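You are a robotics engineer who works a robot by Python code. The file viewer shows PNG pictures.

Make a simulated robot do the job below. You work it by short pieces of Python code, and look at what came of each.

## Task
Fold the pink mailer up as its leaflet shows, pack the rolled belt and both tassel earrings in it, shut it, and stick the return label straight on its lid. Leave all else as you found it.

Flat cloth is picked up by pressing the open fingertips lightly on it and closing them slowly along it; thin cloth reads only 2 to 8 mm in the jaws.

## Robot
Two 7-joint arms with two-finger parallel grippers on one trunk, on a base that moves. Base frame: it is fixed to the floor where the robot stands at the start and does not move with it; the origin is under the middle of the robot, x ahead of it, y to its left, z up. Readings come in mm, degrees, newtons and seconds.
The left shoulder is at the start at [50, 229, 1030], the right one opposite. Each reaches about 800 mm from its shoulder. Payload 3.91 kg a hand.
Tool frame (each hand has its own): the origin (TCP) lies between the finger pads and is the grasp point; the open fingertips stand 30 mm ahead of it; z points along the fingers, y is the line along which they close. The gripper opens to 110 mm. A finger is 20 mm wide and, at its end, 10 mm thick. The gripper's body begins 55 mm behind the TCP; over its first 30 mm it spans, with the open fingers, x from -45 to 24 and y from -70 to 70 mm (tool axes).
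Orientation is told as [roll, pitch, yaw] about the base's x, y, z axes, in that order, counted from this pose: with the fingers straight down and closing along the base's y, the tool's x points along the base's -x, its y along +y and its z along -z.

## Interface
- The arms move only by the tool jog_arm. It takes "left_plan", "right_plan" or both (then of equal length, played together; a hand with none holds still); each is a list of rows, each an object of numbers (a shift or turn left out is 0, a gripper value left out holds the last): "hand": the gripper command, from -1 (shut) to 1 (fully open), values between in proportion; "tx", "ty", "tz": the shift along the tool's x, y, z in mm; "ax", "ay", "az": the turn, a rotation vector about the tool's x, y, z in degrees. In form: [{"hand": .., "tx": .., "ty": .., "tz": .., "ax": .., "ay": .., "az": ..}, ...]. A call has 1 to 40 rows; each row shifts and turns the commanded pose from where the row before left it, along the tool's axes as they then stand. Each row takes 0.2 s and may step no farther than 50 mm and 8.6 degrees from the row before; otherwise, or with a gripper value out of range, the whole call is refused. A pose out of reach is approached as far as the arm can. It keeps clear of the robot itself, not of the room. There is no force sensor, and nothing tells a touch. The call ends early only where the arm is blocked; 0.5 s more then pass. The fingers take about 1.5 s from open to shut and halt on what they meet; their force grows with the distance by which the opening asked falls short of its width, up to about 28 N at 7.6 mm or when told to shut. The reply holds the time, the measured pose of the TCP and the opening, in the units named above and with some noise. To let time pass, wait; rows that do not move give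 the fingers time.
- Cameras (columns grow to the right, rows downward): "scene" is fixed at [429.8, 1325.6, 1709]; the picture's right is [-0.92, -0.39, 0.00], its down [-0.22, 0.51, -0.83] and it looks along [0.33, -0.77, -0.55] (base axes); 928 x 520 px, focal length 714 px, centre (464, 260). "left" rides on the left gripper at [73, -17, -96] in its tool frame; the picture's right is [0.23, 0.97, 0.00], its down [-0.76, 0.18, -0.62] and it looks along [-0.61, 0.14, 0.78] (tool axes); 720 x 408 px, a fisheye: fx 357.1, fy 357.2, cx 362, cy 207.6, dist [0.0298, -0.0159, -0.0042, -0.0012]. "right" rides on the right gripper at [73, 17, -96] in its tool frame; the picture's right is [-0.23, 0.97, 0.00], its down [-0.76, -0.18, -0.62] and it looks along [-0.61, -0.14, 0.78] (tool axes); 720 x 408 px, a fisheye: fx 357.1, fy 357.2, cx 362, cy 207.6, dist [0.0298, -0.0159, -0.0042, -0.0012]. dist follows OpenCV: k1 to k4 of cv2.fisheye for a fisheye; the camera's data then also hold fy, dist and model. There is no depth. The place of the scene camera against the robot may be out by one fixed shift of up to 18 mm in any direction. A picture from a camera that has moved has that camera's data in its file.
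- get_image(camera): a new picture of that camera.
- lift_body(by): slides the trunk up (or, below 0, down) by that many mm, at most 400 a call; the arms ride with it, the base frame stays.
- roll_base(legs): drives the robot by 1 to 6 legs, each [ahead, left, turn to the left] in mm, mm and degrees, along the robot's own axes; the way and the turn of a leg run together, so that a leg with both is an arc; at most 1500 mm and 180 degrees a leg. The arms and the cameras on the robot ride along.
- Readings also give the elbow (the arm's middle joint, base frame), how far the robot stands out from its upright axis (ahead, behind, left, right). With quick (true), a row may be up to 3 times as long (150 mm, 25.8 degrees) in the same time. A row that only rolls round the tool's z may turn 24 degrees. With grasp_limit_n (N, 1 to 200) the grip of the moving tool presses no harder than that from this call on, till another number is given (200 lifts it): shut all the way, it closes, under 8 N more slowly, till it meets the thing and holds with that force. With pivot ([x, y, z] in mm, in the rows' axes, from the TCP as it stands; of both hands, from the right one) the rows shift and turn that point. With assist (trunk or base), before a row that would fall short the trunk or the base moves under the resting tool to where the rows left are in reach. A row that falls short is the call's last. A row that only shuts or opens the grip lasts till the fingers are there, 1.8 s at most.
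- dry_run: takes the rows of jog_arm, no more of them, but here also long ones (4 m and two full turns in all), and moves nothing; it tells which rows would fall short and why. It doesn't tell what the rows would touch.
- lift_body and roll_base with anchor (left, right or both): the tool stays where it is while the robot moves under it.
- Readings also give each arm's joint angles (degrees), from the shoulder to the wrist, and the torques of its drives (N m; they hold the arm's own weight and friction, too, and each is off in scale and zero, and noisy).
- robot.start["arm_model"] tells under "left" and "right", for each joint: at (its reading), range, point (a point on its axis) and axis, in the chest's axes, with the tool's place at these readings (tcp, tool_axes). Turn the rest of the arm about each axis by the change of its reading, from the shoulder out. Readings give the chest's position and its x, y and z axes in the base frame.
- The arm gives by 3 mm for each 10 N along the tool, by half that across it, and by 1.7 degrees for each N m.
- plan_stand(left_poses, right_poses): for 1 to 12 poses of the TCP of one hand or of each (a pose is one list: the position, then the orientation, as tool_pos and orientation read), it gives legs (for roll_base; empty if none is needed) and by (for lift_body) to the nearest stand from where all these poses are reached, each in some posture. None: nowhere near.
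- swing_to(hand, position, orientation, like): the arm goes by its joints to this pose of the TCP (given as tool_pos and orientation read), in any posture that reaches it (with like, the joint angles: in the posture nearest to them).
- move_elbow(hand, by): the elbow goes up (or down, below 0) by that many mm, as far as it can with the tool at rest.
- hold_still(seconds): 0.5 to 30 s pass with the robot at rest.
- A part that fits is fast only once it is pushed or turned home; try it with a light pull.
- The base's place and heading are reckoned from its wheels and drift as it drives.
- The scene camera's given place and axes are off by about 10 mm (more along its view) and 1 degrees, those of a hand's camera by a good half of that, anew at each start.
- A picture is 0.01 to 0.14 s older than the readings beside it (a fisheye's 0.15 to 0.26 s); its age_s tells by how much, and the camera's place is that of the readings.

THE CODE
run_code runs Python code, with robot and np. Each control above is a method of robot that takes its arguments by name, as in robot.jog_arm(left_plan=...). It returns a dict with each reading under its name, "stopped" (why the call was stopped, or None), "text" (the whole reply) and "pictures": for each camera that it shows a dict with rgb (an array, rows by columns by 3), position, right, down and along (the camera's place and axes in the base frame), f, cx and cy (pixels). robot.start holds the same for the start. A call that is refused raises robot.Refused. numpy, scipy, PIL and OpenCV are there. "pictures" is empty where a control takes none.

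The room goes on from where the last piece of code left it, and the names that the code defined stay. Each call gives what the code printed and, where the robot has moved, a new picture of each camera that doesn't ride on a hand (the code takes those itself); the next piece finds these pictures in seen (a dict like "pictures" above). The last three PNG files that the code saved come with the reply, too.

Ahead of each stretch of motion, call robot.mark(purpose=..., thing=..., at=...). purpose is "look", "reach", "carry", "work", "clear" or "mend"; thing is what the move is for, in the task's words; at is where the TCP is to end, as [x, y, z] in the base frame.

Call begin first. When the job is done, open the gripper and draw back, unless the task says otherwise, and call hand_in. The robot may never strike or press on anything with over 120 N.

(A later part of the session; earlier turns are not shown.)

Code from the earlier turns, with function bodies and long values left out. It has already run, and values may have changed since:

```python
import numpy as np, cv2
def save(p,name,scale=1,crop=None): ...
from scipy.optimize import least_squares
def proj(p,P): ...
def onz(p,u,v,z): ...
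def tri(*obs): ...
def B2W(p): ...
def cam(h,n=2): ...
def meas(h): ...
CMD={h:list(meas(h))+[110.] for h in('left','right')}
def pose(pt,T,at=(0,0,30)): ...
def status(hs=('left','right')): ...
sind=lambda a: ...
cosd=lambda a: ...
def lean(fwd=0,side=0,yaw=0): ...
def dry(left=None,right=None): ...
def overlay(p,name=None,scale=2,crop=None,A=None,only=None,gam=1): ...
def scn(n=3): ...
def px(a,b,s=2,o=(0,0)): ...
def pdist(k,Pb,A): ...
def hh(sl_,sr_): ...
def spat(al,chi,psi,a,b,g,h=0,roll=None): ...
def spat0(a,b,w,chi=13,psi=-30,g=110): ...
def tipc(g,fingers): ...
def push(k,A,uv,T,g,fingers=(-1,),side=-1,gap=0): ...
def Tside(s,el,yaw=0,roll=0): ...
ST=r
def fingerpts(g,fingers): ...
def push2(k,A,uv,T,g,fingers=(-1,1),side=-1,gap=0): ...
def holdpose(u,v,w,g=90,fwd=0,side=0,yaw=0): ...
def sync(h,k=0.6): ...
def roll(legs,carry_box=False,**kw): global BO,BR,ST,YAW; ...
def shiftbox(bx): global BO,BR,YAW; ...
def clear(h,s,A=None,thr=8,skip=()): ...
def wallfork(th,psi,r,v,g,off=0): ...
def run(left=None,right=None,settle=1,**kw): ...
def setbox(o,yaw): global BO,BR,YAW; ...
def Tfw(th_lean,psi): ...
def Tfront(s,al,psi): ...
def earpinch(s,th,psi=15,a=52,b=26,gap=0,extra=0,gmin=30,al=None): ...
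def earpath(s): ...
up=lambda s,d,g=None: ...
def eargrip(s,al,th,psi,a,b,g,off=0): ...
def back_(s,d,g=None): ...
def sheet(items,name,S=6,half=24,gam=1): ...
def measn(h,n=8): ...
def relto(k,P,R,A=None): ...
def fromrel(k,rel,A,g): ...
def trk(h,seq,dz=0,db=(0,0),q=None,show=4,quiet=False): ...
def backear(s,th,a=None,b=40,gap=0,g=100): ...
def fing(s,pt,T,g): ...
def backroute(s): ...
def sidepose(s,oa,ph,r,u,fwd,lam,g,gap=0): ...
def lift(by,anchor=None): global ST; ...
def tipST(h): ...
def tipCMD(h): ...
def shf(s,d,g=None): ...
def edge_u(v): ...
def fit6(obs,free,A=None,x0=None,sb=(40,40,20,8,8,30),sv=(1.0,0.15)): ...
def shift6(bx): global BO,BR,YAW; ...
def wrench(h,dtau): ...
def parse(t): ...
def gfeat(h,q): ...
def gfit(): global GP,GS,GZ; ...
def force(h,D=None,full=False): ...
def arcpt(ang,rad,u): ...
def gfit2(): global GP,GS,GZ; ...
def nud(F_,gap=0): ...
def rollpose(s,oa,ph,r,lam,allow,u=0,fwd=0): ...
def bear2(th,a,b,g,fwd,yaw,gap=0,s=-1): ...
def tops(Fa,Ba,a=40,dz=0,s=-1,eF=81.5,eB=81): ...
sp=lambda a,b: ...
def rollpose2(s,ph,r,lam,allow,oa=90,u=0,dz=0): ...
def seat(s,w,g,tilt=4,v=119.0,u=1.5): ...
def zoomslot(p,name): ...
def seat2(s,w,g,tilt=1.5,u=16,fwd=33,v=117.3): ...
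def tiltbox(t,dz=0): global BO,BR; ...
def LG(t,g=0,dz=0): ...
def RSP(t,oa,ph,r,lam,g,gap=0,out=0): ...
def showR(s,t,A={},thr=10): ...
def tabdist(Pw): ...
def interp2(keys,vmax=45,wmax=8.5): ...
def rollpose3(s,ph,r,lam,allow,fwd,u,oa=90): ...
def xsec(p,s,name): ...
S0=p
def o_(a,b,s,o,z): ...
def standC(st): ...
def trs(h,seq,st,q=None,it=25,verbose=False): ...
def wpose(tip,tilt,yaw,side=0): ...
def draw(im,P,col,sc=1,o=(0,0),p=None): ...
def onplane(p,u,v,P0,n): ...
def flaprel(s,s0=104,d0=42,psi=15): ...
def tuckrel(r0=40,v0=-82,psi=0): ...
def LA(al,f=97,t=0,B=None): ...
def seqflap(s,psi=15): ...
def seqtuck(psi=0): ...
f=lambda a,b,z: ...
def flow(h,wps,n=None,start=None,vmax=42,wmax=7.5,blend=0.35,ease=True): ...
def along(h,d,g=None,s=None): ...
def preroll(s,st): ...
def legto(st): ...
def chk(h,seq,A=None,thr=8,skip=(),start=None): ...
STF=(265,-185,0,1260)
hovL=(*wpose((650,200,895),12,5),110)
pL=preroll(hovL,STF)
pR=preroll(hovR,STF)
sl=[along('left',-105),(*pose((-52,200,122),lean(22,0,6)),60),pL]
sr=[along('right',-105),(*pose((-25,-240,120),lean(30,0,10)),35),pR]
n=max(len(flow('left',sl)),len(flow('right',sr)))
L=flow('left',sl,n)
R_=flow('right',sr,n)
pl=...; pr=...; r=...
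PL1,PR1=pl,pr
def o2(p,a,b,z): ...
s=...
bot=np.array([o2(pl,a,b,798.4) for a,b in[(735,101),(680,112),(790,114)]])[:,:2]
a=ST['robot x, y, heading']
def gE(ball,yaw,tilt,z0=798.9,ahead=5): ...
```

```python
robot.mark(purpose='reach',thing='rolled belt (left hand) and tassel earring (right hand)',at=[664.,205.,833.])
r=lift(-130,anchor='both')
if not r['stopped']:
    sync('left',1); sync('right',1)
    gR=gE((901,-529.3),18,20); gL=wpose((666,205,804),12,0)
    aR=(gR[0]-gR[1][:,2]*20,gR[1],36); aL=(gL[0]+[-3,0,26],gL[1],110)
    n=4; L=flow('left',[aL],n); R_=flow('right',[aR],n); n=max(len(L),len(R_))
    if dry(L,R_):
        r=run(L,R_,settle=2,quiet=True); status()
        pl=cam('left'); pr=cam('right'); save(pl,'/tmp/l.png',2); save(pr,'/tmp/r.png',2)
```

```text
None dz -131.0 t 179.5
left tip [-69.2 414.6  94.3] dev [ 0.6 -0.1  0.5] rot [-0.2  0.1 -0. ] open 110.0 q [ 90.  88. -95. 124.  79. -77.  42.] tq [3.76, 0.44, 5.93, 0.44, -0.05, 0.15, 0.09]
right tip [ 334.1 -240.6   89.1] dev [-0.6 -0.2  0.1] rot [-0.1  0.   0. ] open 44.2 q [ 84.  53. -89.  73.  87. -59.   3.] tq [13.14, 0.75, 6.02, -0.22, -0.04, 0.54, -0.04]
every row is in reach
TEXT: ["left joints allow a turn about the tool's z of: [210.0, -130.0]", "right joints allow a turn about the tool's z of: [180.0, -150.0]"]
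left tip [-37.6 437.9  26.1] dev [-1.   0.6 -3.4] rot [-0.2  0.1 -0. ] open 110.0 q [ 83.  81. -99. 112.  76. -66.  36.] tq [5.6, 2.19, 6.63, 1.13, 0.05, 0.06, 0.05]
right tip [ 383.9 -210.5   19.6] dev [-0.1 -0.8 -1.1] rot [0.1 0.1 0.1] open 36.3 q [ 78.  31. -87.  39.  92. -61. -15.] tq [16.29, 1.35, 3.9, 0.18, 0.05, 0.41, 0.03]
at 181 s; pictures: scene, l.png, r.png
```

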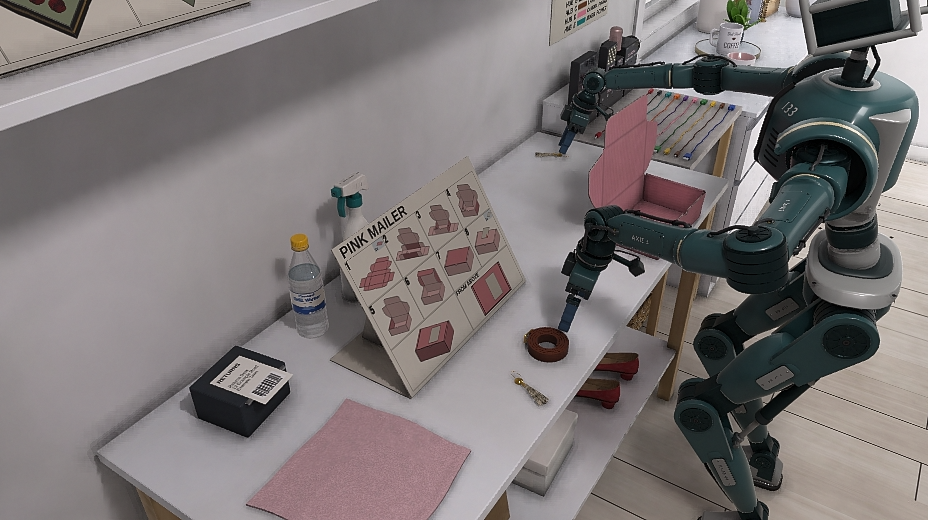

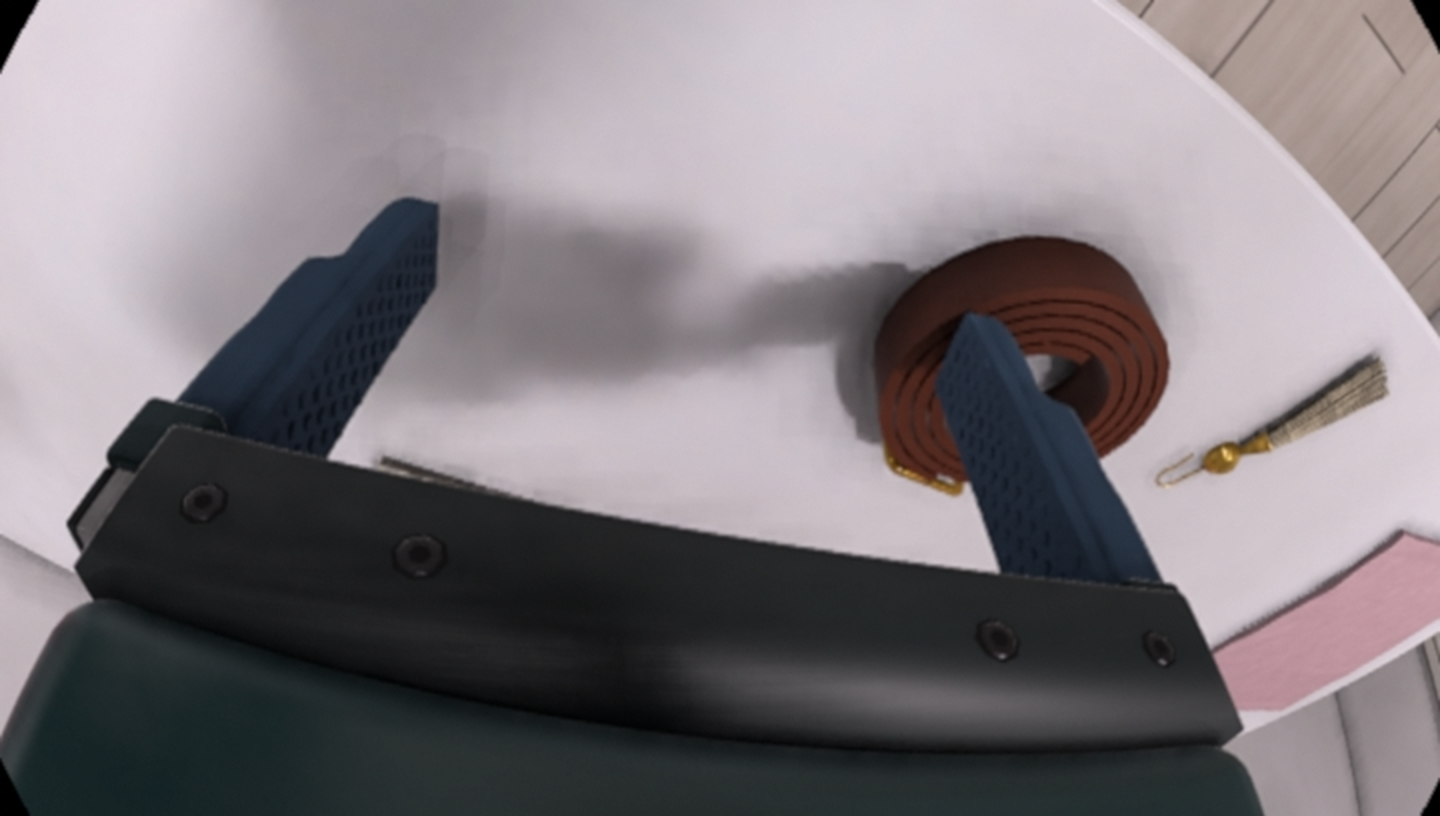

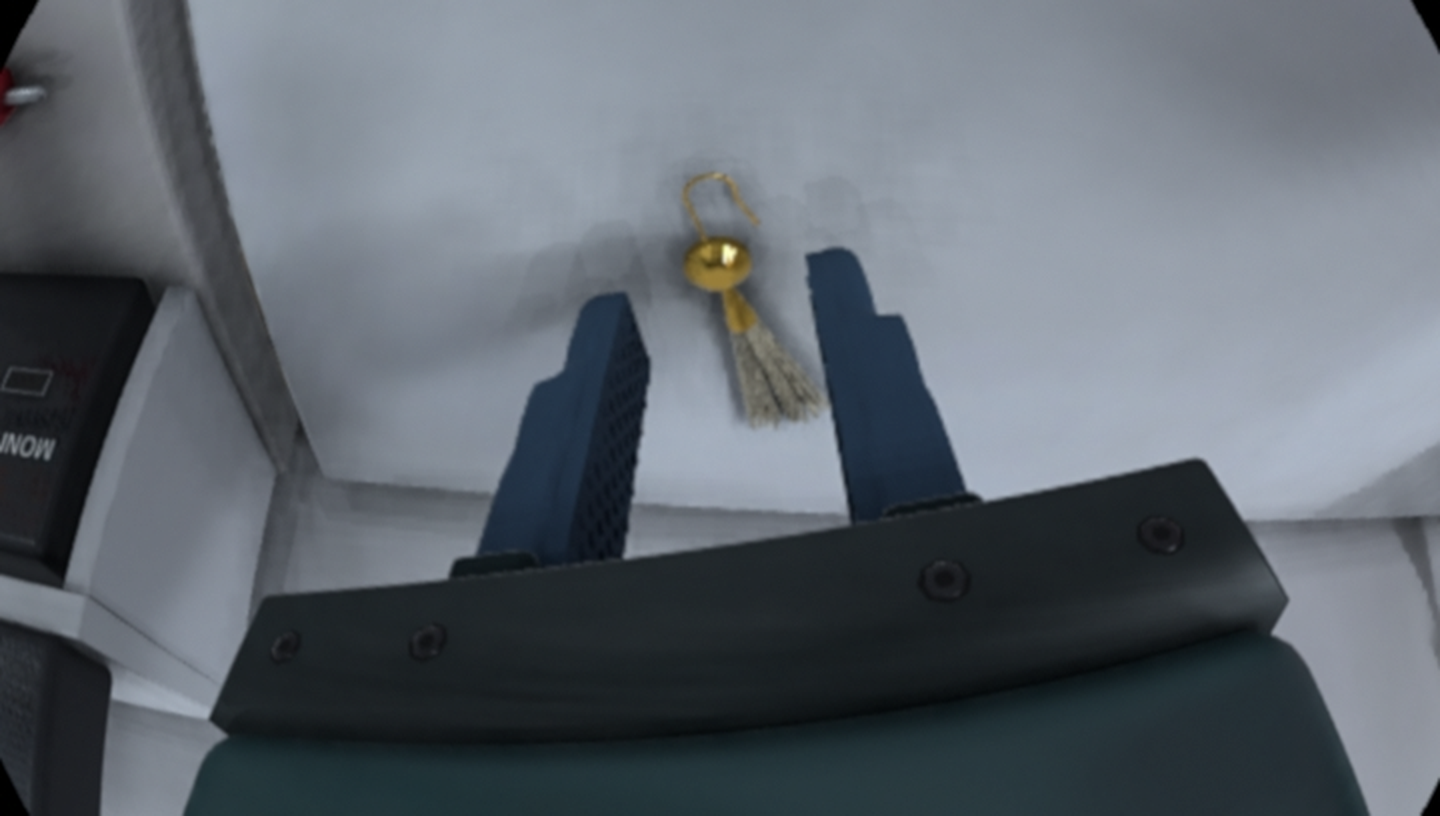

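```python
PL2,PR2=pl,pr
for hgt in (19,21,23):
    top=np.array([o2(pl,a,b,798.4+hgt) for a,b in[(1168,365),(1050,286),(985,297),(1125,305),(880,420),(905,355),(1130,438),(915,470)]])[:,:2]
    s=least_squares(lambda z:np.hypot(*(top-z[:2]).T)-z[2],[675,195,40]); 
    bot=np.array([o2(pl,a,b,798.4) for a,b in[(1040,236),(980,247),(1100,252),(920,281)]])[:,:2]; print(hgt,s.x,s.fun,np.hypot(*(bot-s.x[:2]).T))
print('buckle',o2(pl,888,465,820),o2(pl,962,492,820))
print('E1 ball',o2(pl,1222,457,803),'end',o2(pl,1383,374,803),tri((pl,*px(1222,457)),(PL1,*px(1123,402))))
print('E2 ball',tri((pr,*px(717,264)),(PR1,*px(735,203))),o2(pr,717,264,803),'end',o2(pr,785,420,803))
S1=scn(); save(S1,'/tmp/a.png',8,(495,290,605,415))
print(force('left'),force('right'))
print(B2W(tipST('left')),B2W(tipST('right')))
```

```text
19 [681.2 295.1  39.2] [ 0.2  0.2  0.9 -1.  -0.  -0.3  0.3 -0.1] [39.2 38.6 38.8 38.2]
21 [679.3 293.4  38.5] [ 0.2  0.2  0.9 -1.  -0.  -0.3  0.3 -0.1] [36.9 36.1 37.3 35.9]
23 [677.5 291.7  37.8] [ 0.2  0.2  0.9 -1.  -0.  -0.3  0.3 -0.1] [34.6 33.6 35.8 33.7]
buckle [713.3 268.3 820. ] [719.5 295.1 820. ]
E1 ball [697.4 395.6 803. ] end [640.2 433.2 803. ] (array([707.9, 411.2, 792.7]), [0.6, 0.6])
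E2 ball (array([ 884.6, -532.9,  820.2]), [0.6, 0.6]) [ 902.6 -530.5  803. ] end [ 970.  -502.9  803. ]
(array([-1. ,  0.5,  0.2]), array([-0. , -0.2,  0. ])) (array([ 0. , -0.4,  0.5]), array([-0. , -0.1, -0.1]))
[660.1 204.6 829.1] [ 898.1 -529.2  821.5]
at 181 s; pictures: a.png
```

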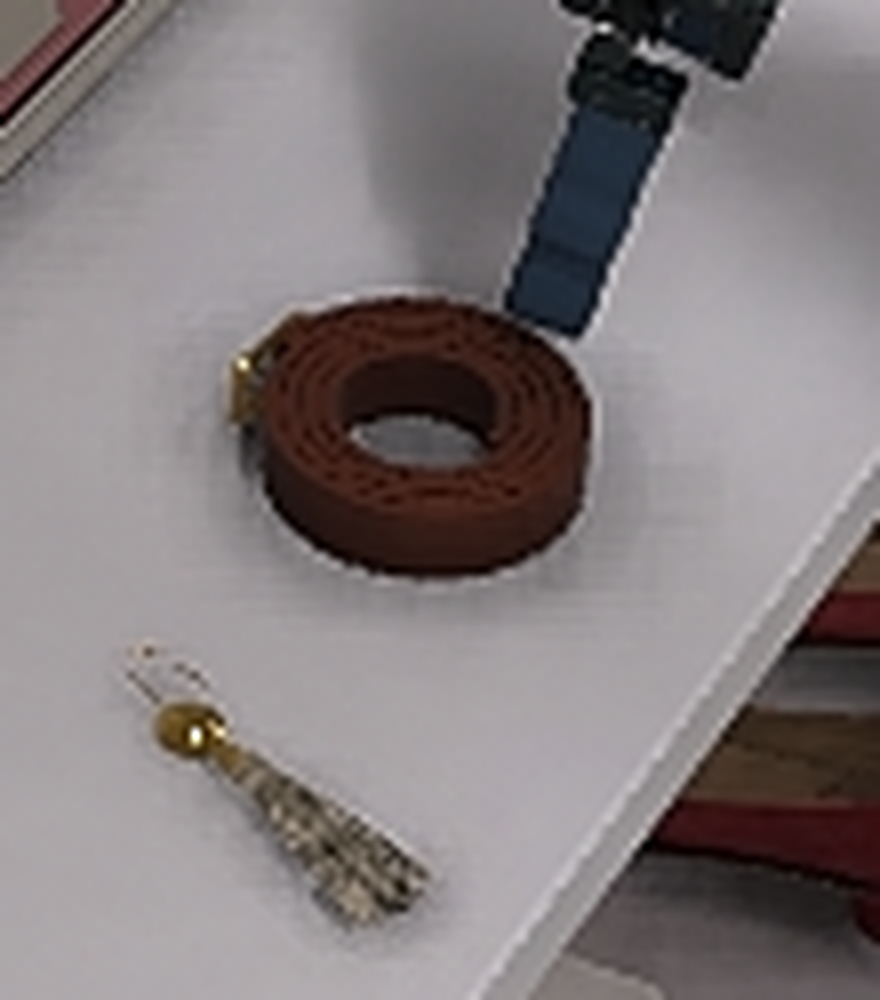

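```python
robot.mark(purpose='reach',thing='rolled belt (left hand) and tassel earring (right hand)',at=[677.,295.,833.])
gL=wpose((683.5,295.5,804.5),12,0); gR=gE((902.3,-530.2),19,20)
L=flow('left',[(*wpose((668,235,838),12,0),110),(*wpose((680,290,838),12,0),110),(*wpose((681,295.5,828),12,0),110)])
R_=flow('right',[(*gR,32)],len(L))
r=run(L,R_,settle=2,quiet=True); status(); print(force('left'),force('right'),B2W(tipST('right')))
pl=cam('left'); pr=cam('right'); save(pl,'/tmp/l.png',2); save(pr,'/tmp/r.png',4,(240,60,480,260))
```

```text
TEXT: ["left joints allow a turn about the tool's z of: [190.0, -150.0]", "right joints allow a turn about the tool's z of: [190.0, -150.0]"]
left tip [-45.  529.3  25.9] dev [-2.  -0.1 -1.7] rot [-0.2  0.1 -0. ] open 110.0 q [ 81.  84. -96.  96.  84. -63.  17.] tq [5.92, 2.92, 6.91, 0.77, 0.05, 0.15, 0.04]
right tip [ 390.7 -206.9    3.1] dev [-0.5 -0.3  1.2] rot [ 0.   0.1 -0.2] open 32.0 q [ 77.  27. -86.  30.  93. -60. -21.] tq [15.38, 0.38, 2.89, -0.08, 0.04, 0.66, -0.07]
(array([-1.3,  0.2,  0.7]), array([ 0.1, -0.3,  0. ])) (array([ 3.7,  0.6, -3. ]), array([-0. ,  0.1,  0.1])) [ 905.2 -530.4  803.7]
at 183 s; pictures: scene, l.png, r.png
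```

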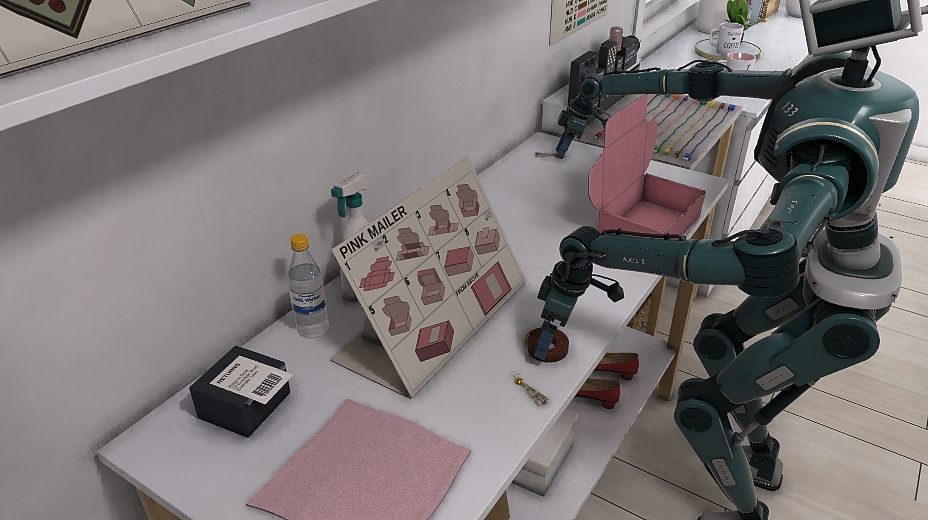

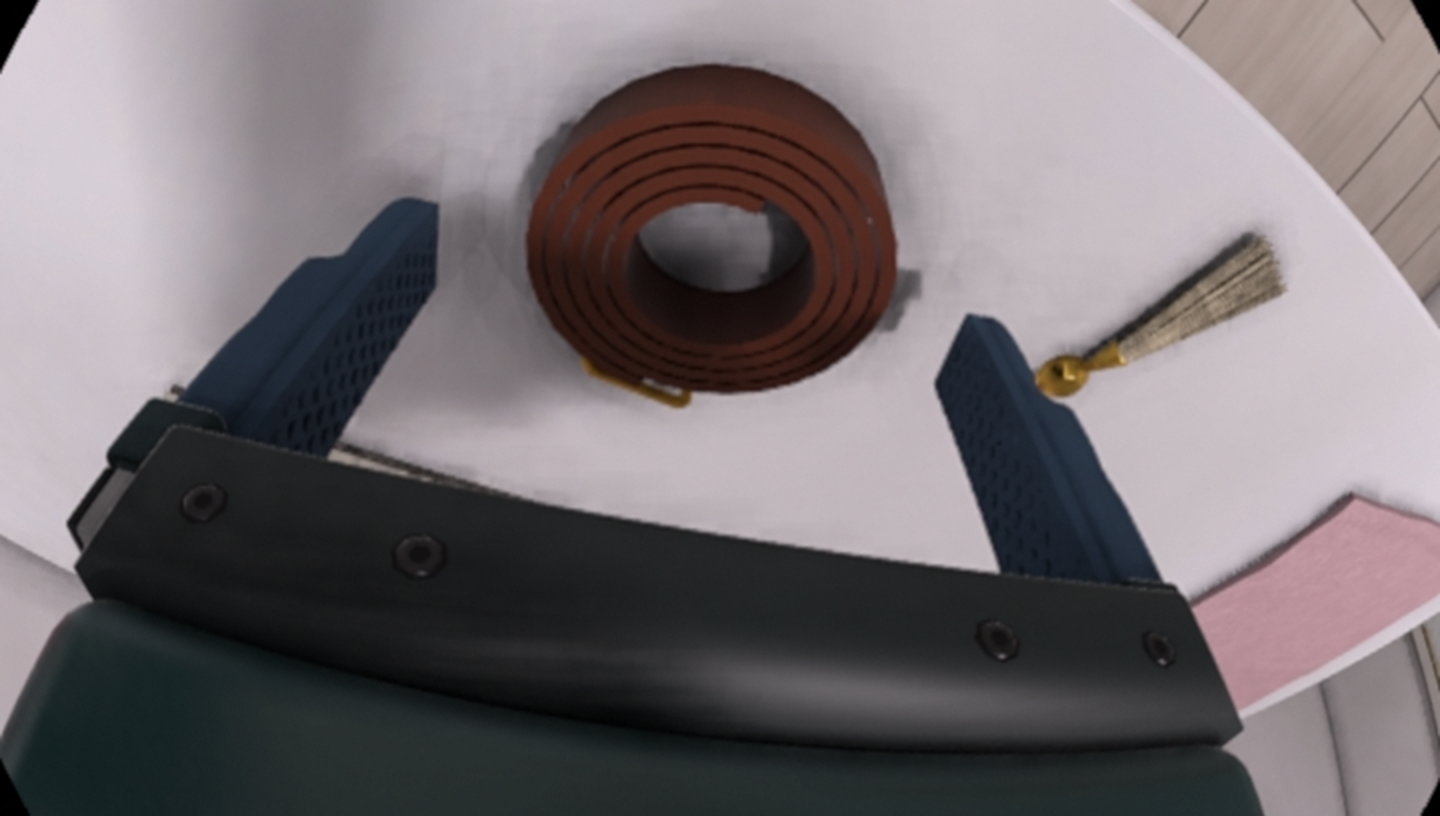

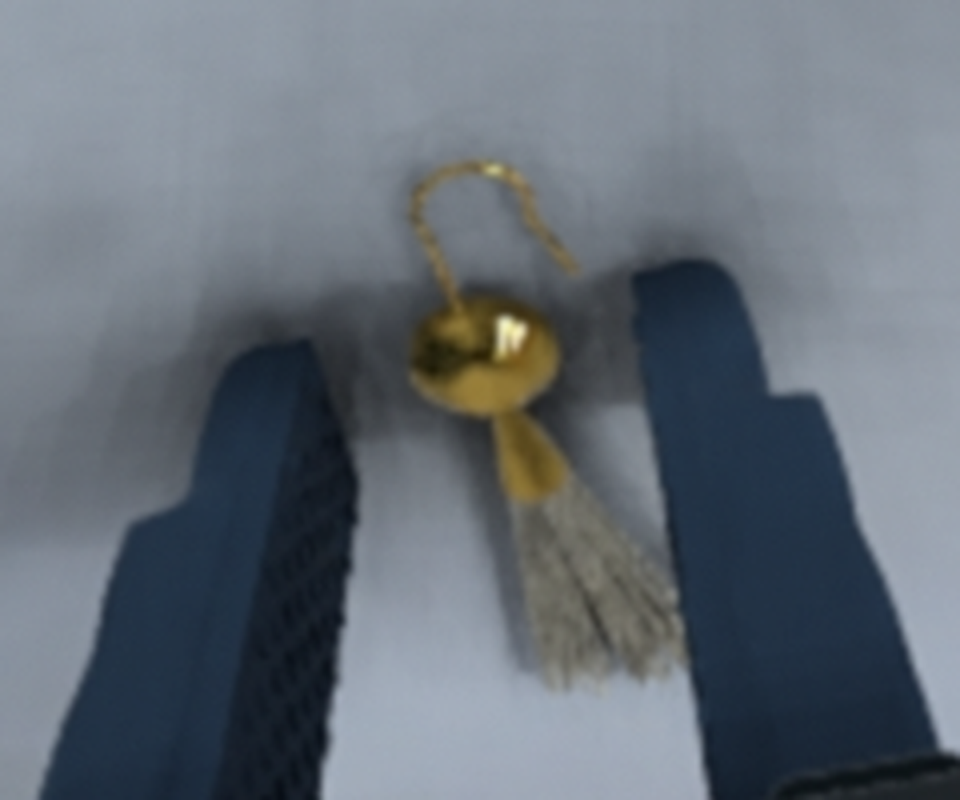

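```python
top=np.array([o2(pl,a,b,798.4+19) for a,b in[(527,245),(897,255),(725,393),(715,105),(590,140),(840,148),(575,350),(860,345)]])[:,:2]
s=least_squares(lambda z:np.hypot(*(top-z[:2]).T)-z[2],[675,195,40]); print(s.x,s.fun); PL3=pl
print('E1',o2(pl,1063,375,803.5),o2(pl,1270,265,803))
gL=wpose((s.x[0]+3.5,s.x[1],806),12,0)
L=flow('left',[(*gL,100)],2); r=run(L,None,settle=0,quiet=True)
CR=(CMD['right'][0]+[0,0,0.8],CMD['right'][1])
r=run([(*gL,0)],[(*CR,0)],settle=5,quiet=True,grasp_limit_n=14); status()
pl=cam('left'); pr=cam('right'); save(pl,'/tmp/l.png',1); save(pr,'/tmp/r.png',4,(240,60,480,260))
```

```text
[680.7 297.2  39.4] [-0.   0.3 -1.5 -0.3 -0.7  0.5  1.4  0.3]
E1 [697.4 400.9 803.5] [641.6 437.7 803. ]
TEXT: ["left joints allow a turn about the tool's z of: [180.0, -150.0]"]
TEXT: ["left joints allow a turn about the tool's z of: [180.0, -150.0]", "right joints allow a turn about the tool's z of: [190.0, -150.0]"]
left tip [-42.  531.9   3.8] dev [-1.8 -0.  -1.8] rot [-0.1 -0.1 -0. ] open 83.5 q [ 78.  82. -97.  94.  84. -60.  16.] tq [4.96, 2.95, 5.51, 0.73, 0.23, -0.06, 0.04]
right tip [ 393.6 -205.9    1. ] dev [ 2.4  0.7 -1.7] rot [-0.1  0.2  0.1] open 14.8 q [ 77.  26. -86.  29.  93. -60. -21.] tq [14.84, 1.48, 2.55, -0.13, 0.01, 0.05, -0.02]
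at 186 s; pictures: scene, l.png, r.png
```

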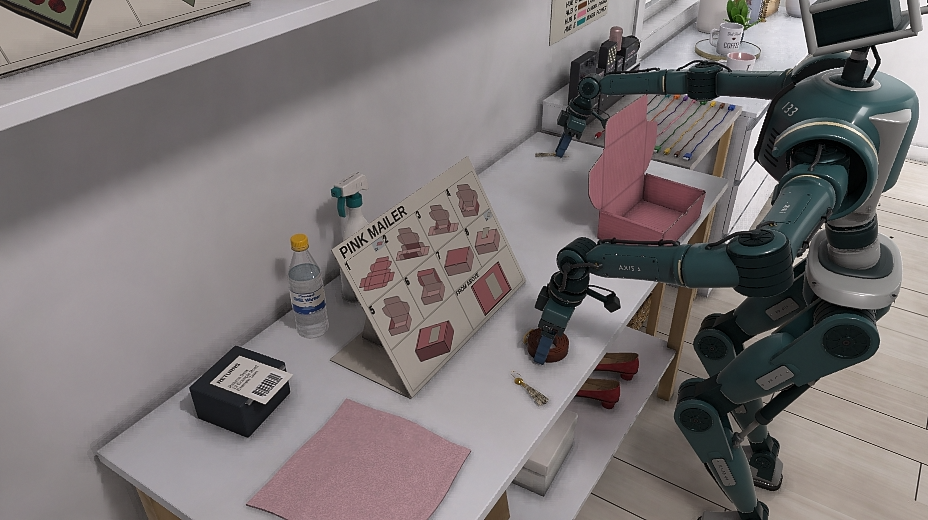

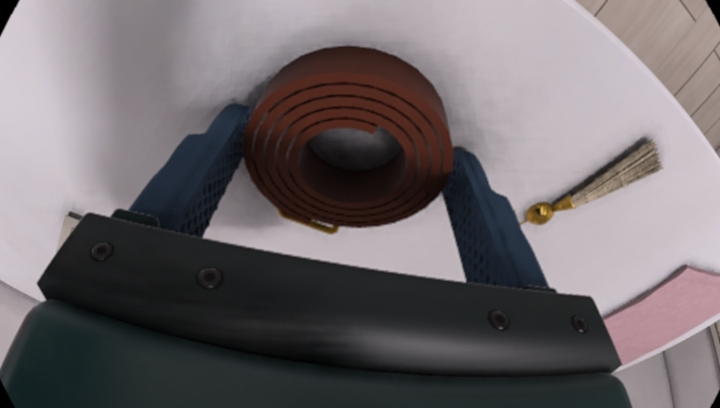

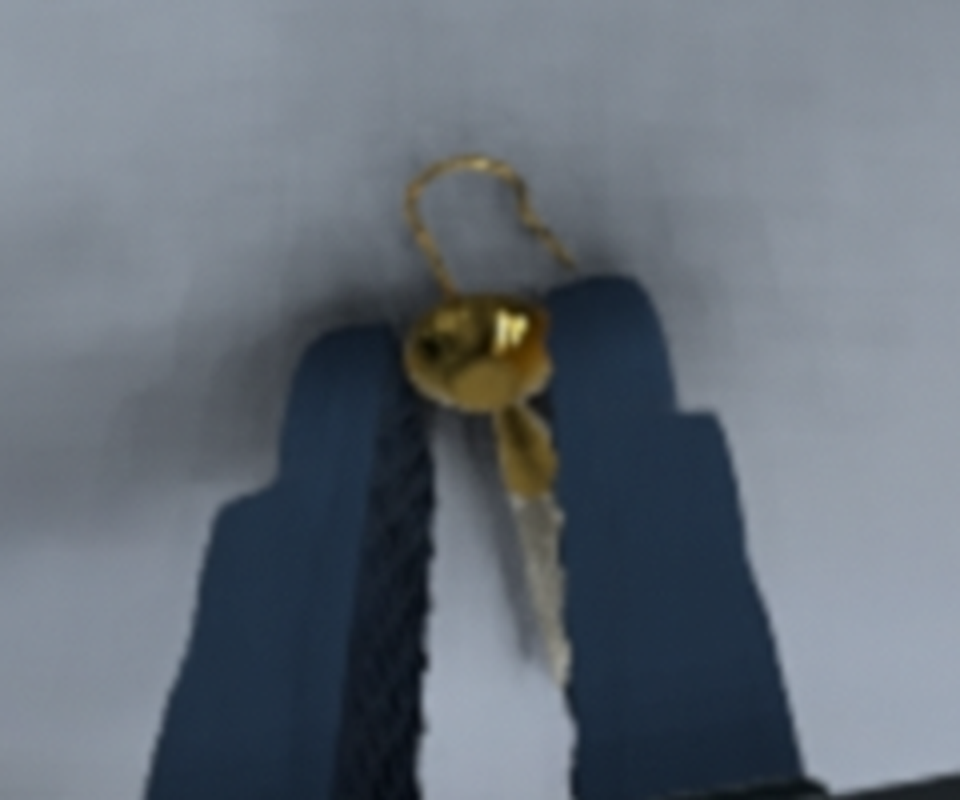

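```python
r=robot.get_image(camera='left'); print({k:v for k,v in r.items() if k not in('pictures',)})
pl=cam('left'); save(pl,'/tmp/l.png',4,(200,20,520,260))
P,R=meas('left')
for sy in(-1,1):
    print([proj(pl,P+R@[10,sy*g/2,30]).round(1) for g in (76,80,84)])
```

```text
{'stopped': None, 'text': 'taken', 'taken': ''}
[array([260.2, 106. ]), array([255.3, 105.1]), array([250.4, 104.3])]
[array([446.8, 145.3]), array([451.2, 146.4]), array([455.6, 147.5])]
at 186 s; pictures: l.png
```

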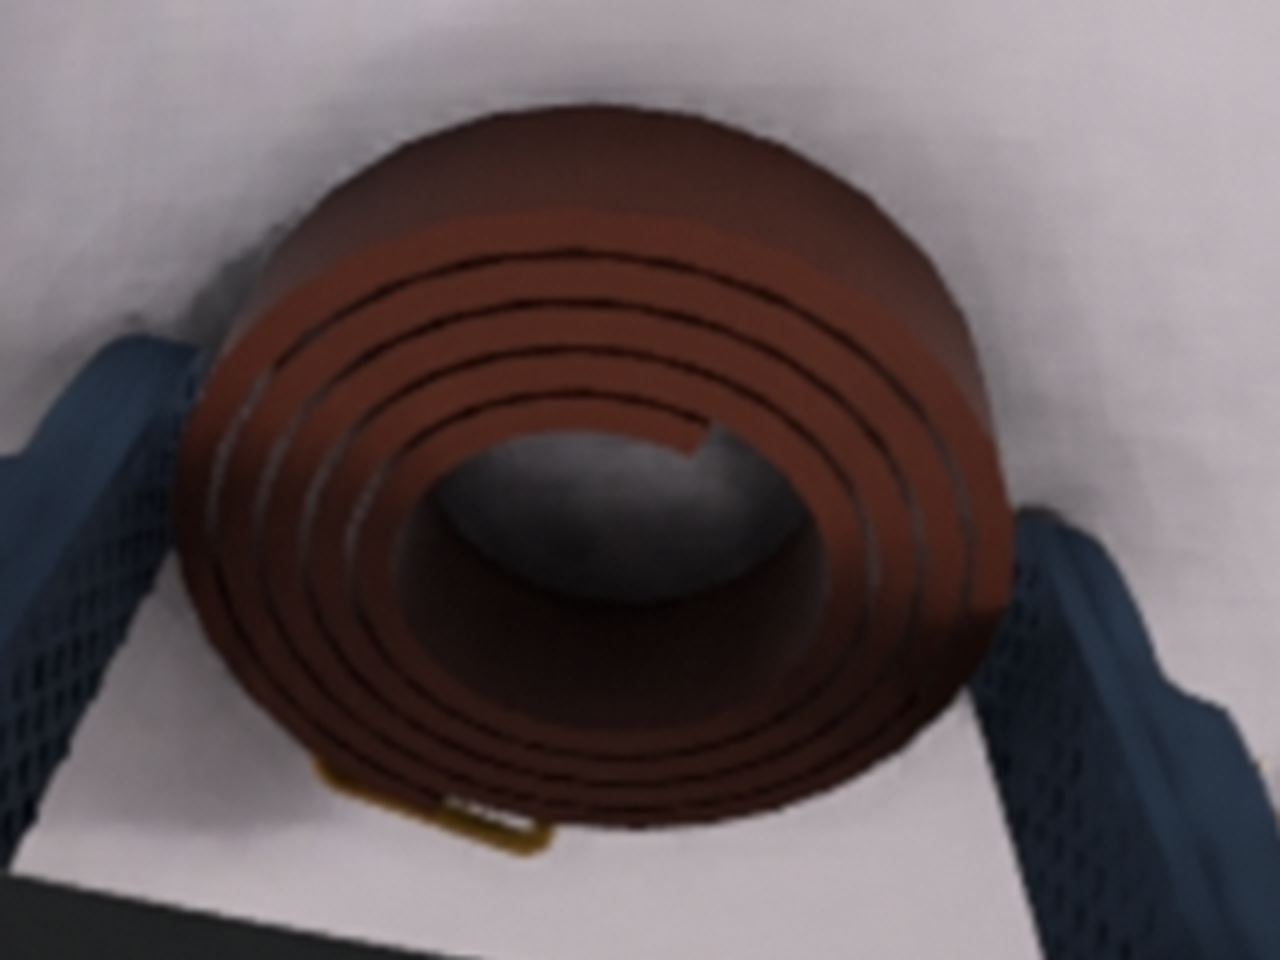

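```python
GRL=tuple(CMD['left']); GRR=tuple(CMD['right']); ZL=B2W(tipST('left'))[2]; ZR=B2W(tipST('right'))[2]; print(ZL,ZR)
robot.mark(purpose='carry',thing='rolled belt and tassel earring',at=[float(x) for x in CMD['left'][0]+[0,0,130]])
r=lift(130)
pl=cam('left'); pr=cam('right'); save(pl,'/tmp/l.png',1.5); save(pr,'/tmp/r.png',2)
```

```text
805.9557507542833 804.791399153898
None dz 126.69999999999982 t 187.9
left tip [-41.4 532.7 131.9] dev [-1.1  0.9 -0.4] rot [-0.3  0.   0. ] open 83.5 q [  86.   82. -105.   94.   84.  -59.   17.] tq [6.87, 2.05, 7.17, 0.73, 0.16, 0.05, 0.02]
right tip [ 392.6 -205.5  130.8] dev [1.5 1.1 1.4] rot [-0.2  0.2  0.2] open 14.8 q [ 78.  26. -88.  29.  95. -60. -21.] tq [17.29, 1.49, 3.03, 0.18, 0.14, 0.2, -0.01]
at 188 s; pictures: scene, l.png, r.png
```

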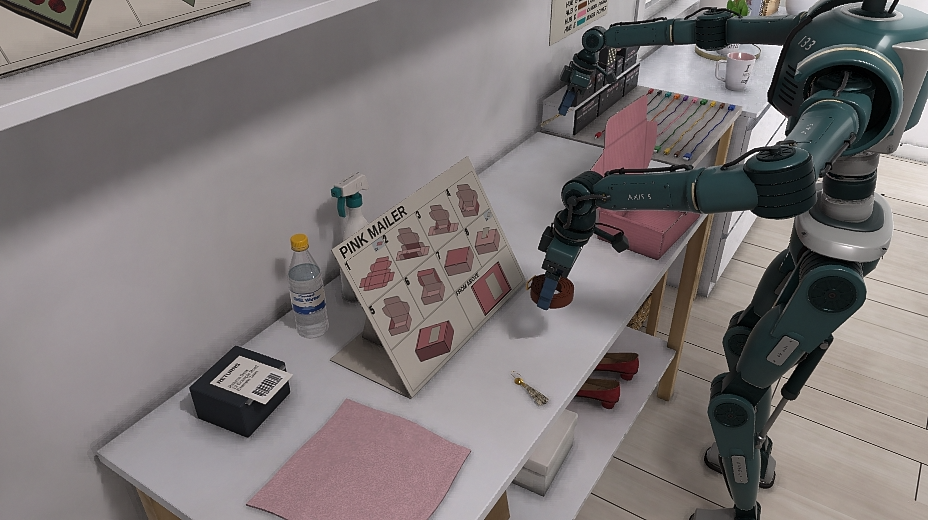

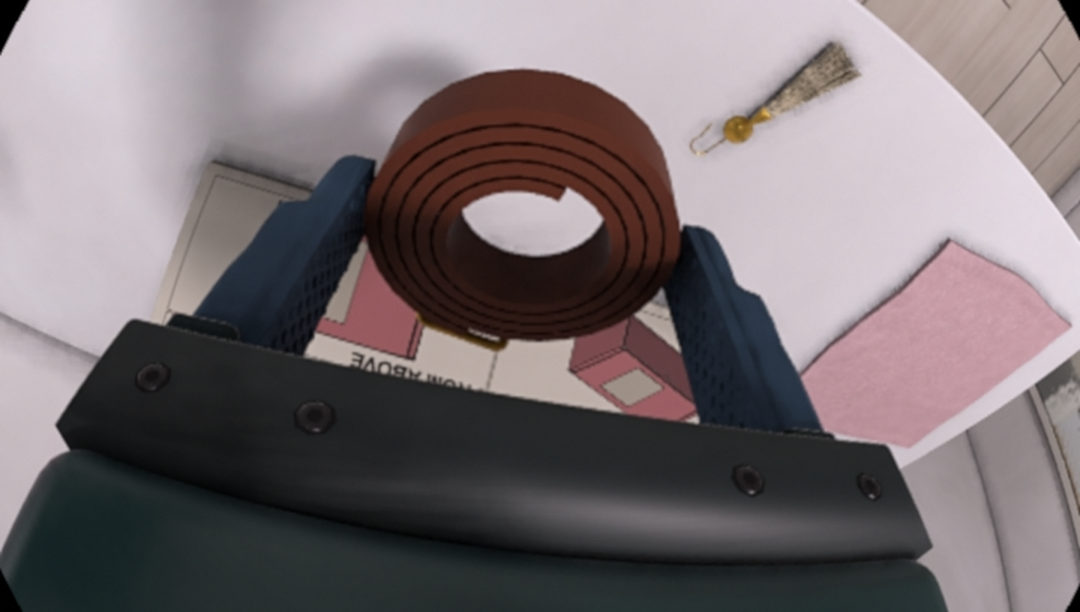

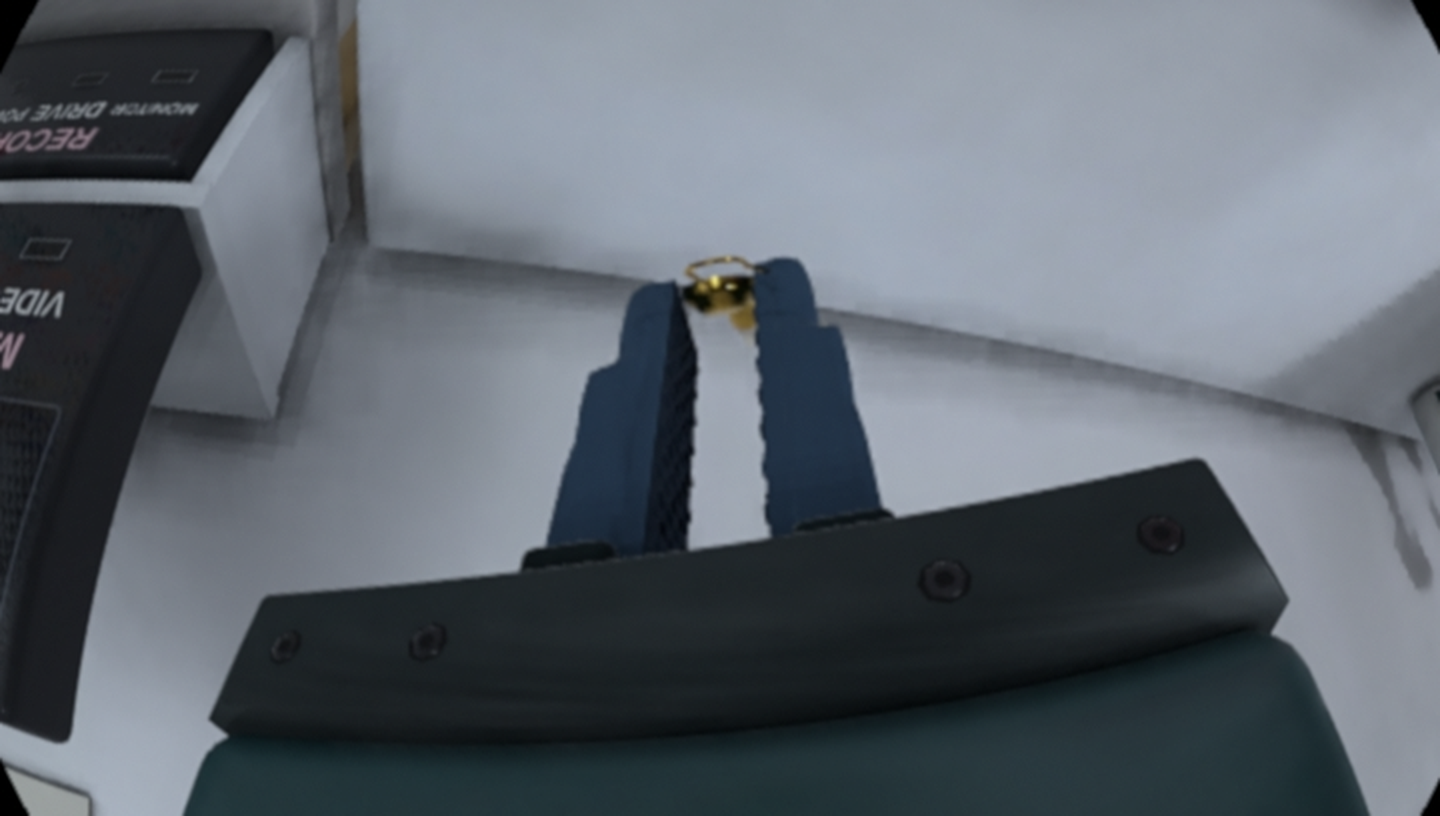

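```python
sync('left',0.5); sync('right',0.5)
S1=scn(); save(S1,'/tmp/a.png',12,(530,80,600,140))
P,R=meas('right'); print(P+R@[0,0,30], proj(S1,P+R@[5,0,28]))
a=ST['robot x, y, heading']; st=(a[0],a[1],a[2],1262)
for tilt in (5,8,12):
    e,m,Q=trs('right',[pose((u,-75,w),lean(tilt)) for u,w in ((-10,165),(-15,60),(-27,4))],st); print('right',tilt,e,m,Q[0].round(),Q[-1].round())
e,m,Q=trs('left',[pose((5,38,w),lean(12)) for w in (120,60,6)],st); print('left',e,m,Q[0].round(),Q[-1].round())
e,m,Q=trs('left',[wpose((672,418,800),3,-33)],st); print('E1',e,m,Q[0].round())
e,m,Q=trs('left',[pose((0,-35,w),lean(3)) for w in (120,60,3)],st); print('left',e,m,Q[0].round(),Q[-1].round())
```

```text
[ 908.6 -527.9  931.2] [561.4 112.7]
right 5 0.0 16 [ 71.  37. -87. 128.  68. -94. 102.] [ 32.  33. -74. 113.  35. -90.  86.]
right 8 0.0 14 [ 70.  37. -87. 130.  64. -95. 104.] [ 29.  32. -72. 115.  29. -92.  85.]
right 12 0.0 12 [ 68.  36. -87. 132.  59. -98. 106.] [ 24.  31. -70. 116.  21. -93.  84.]
left 0.0 24 [ 63.  19. -88. 112.  52. -91.  78.] [ 40.  17. -79.  99.  31. -86.  64.]
E1 0.0 39 [ 33.  56. -33.  41.  70. -71. -57.]
left 0.0 25 [ 68.   5. -91.  98.  65. -90.  80.] [ 46.   3. -85.  85.  43. -87.  67.]
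at 188 s; pictures: a.png
```

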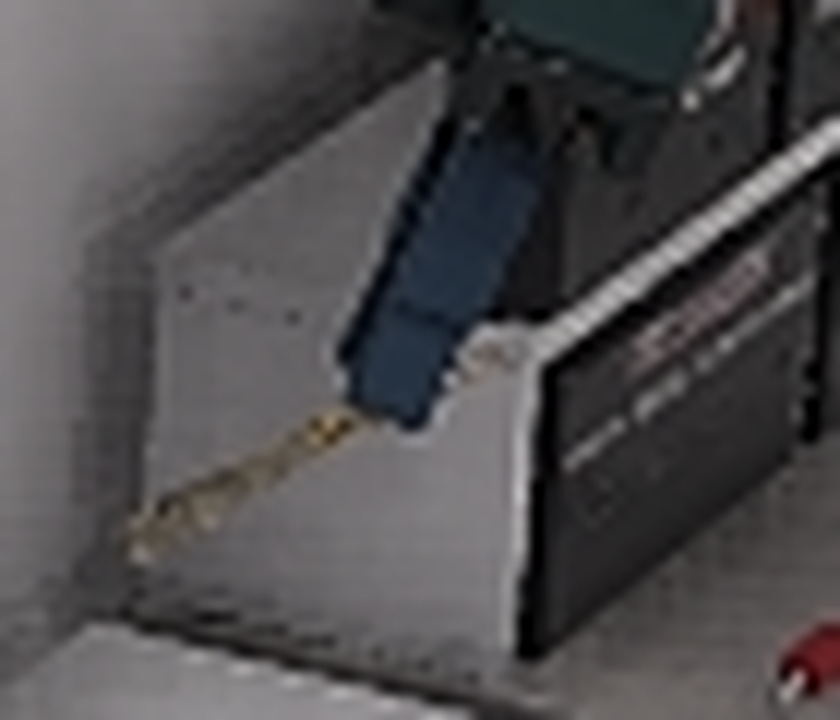

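```python
sr=[(*pose((290,-262,150),lean(18,0,20)),0),(*pose((40,-268,160),lean(12,0,4)),0),(*pose((-22,-190,160),lean(9)),0),(*pose((-20,-72,150),lean(8)),0)]
sl=[(*pose((-20,200,122),lean(12)),0)]
R_=flow('right',sr,vmax=44); L=flow('left',sl,len(R_)); print(len(R_))
chk('right',R_,thr=20); chk('left',[(s[0],s[1],84) for s in L],thr=20); print(trk('right',R_,quiet=True),trk('left',L,quiet=True),hh((*L[-1][:2],84),R_[-1]))
if dry(L,R_):
    robot.mark(purpose='carry',thing='tassel earring and rolled belt, to the mailer',at=[float(x) for x in R_[-1][0]])
    r=run(L,R_,settle=2,quiet=True); status()
    pl=cam('left'); pr=cam('right'); overlay(pl,'/tmp/l.png'); overlay(pr,'/tmp/r.png')
```

```text
15
((0, 2), array([ 64.9,  36.6, -85.6, 130.6,  59.9, -96.8, 104.5])) ((0, 20), array([ 53.4,  48.9, -74.6, 124.4,  53.1, -86. ,  58.9])) 132
every row is in reach
TEXT: ["left joints allow a turn about the tool's z of: [260.0, -110.0]", "right joints allow a turn about the tool's z of: [80.0, -290.0]"]
left tip [-20.9 199.5 121.9] dev [-0.9 -0.7 -0.1] rot [0.4 0.  0.1] open 83.5 q [  76.   49. -102.  124.   58.  -73.   68.] tq [8.17, 1.07, 6.04, 1.97, -0.03, -0.02, 0.09]
right tip [-19.7 -71.5 151.5] dev [0.3 0.5 1.5] rot [-0.  -0.  -0.2] open 14.8 q [ 75.  36. -96. 130.  63. -89. 109.] tq [10.06, -0.02, 4.81, 1.68, -0.14, -0.02, -0.06]
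at 192 s; pictures: scene, l.png, r.png
```

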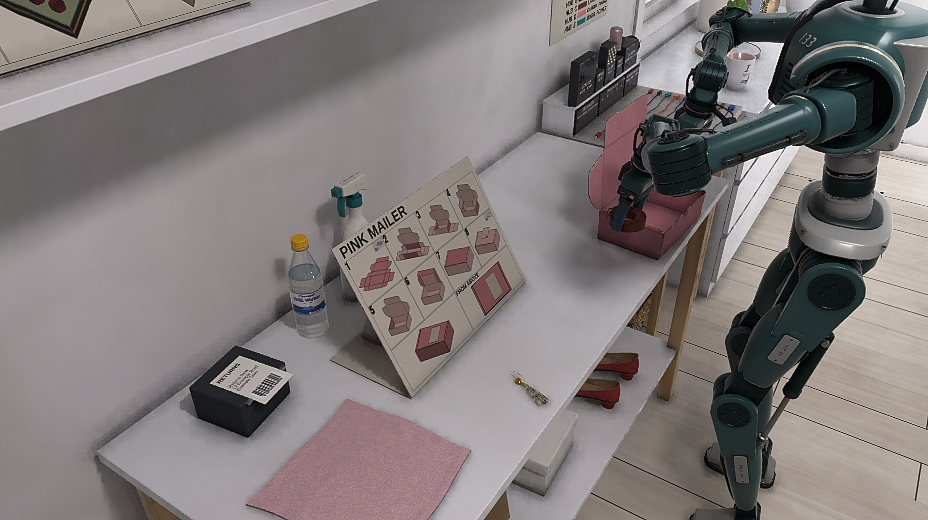

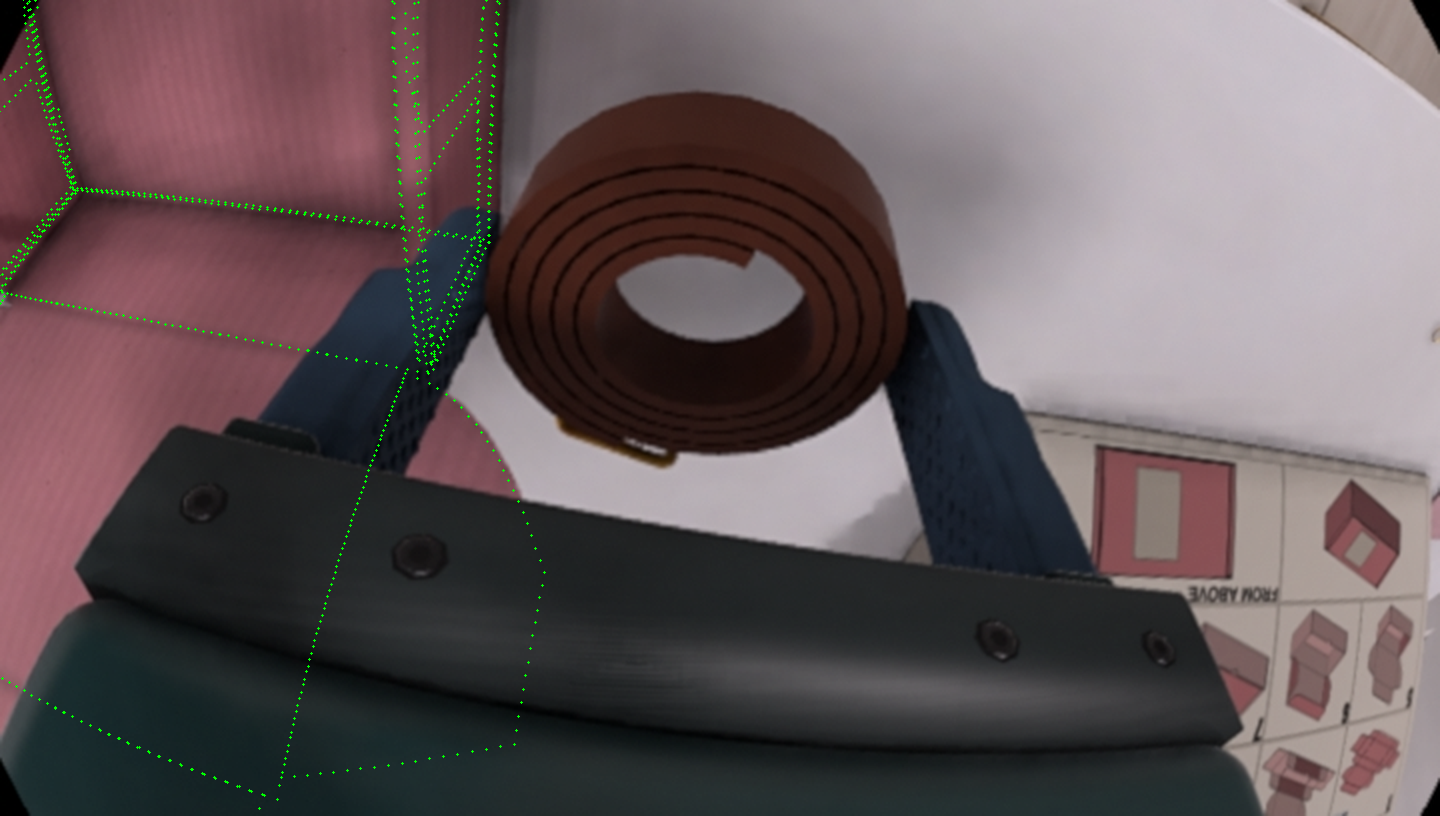

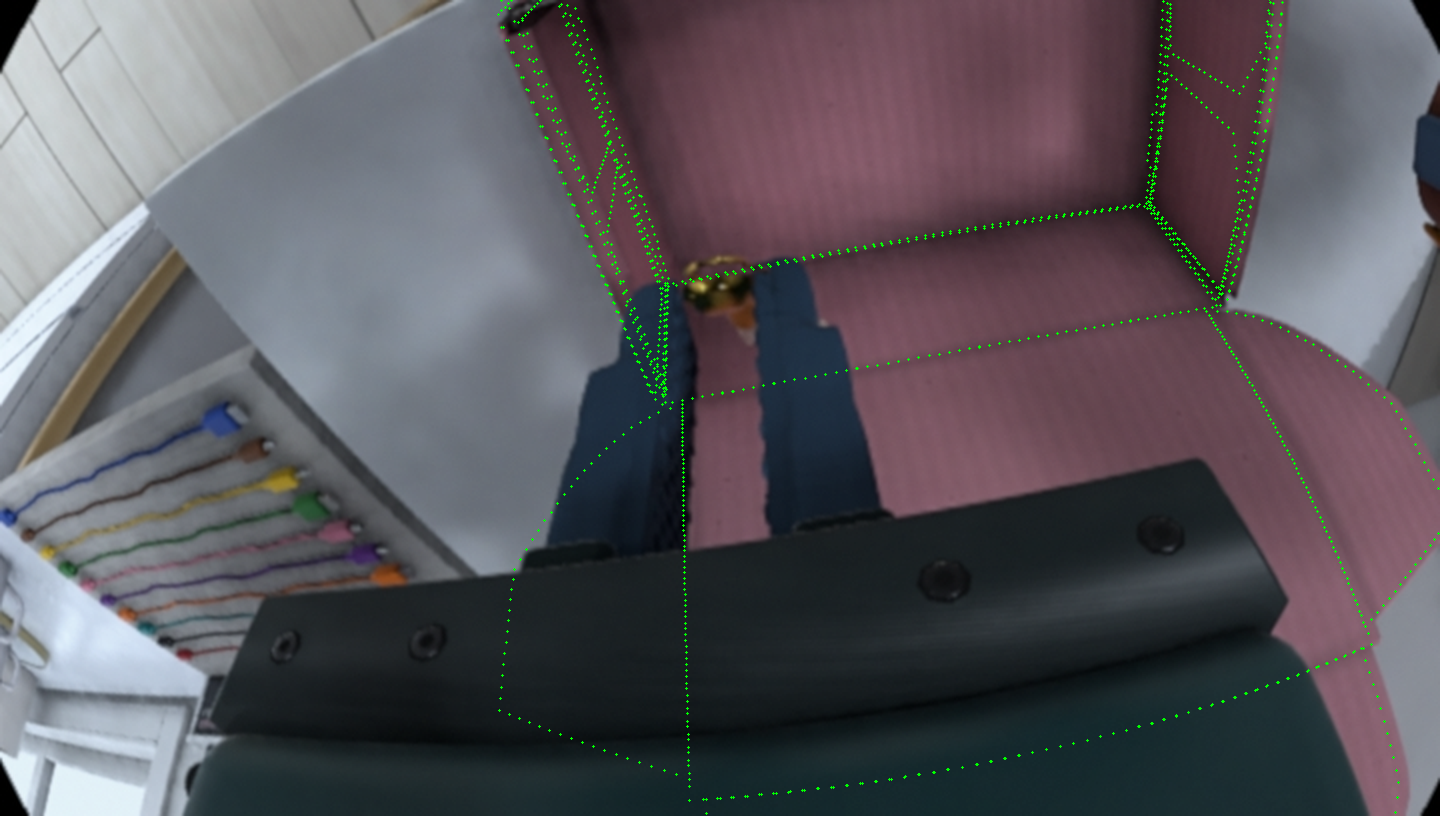

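```python
shiftbox([0,2.5,0])
T8=lean(8)
R_=flow('right',[(*pose((0,-74,70),T8),0),(*pose((-15,-74,42),T8),0),(*pose((-23,-74,20),T8),0),(*pose((-25,-74,4),T8),0)],vmax=24,blend=0.25); print(len(R_))
chk('right',[(s[0],s[1],28) for s in R_],thr=9,skip=('base',))
robot.mark(purpose='carry',thing='tassel earring into the mailer',at=[float(x) for x in R_[-1][0]])
r=run(None,R_,settle=2,quiet=True); status(['right']); print(force('right'))
pr=cam('right'); save(pr,'/tmp/r.png',2)
```

```text
box [ 584.3 -224.3  800.4] -15.2
8
right 7 f-/table 5, f+/table 5
TEXT: ["right joints allow a turn about the tool's z of: [120.0, -310.0]"]
right tip [-25.5 -70.6   9.8] dev [-0.7  3.5  5.8] rot [-0.1 -0.3 -0.3] open 0.0 q [  61.   32. -108.  115.   44.  -76.  108.] tq [7.47, -0.23, 2.68, 2.04, 0.25, 0.44, -0.01]
(array([-0.1,  1.9, -7.7]), array([-0.1,  0.1, -0. ]))
at 194 s; pictures: scene, r.png
```

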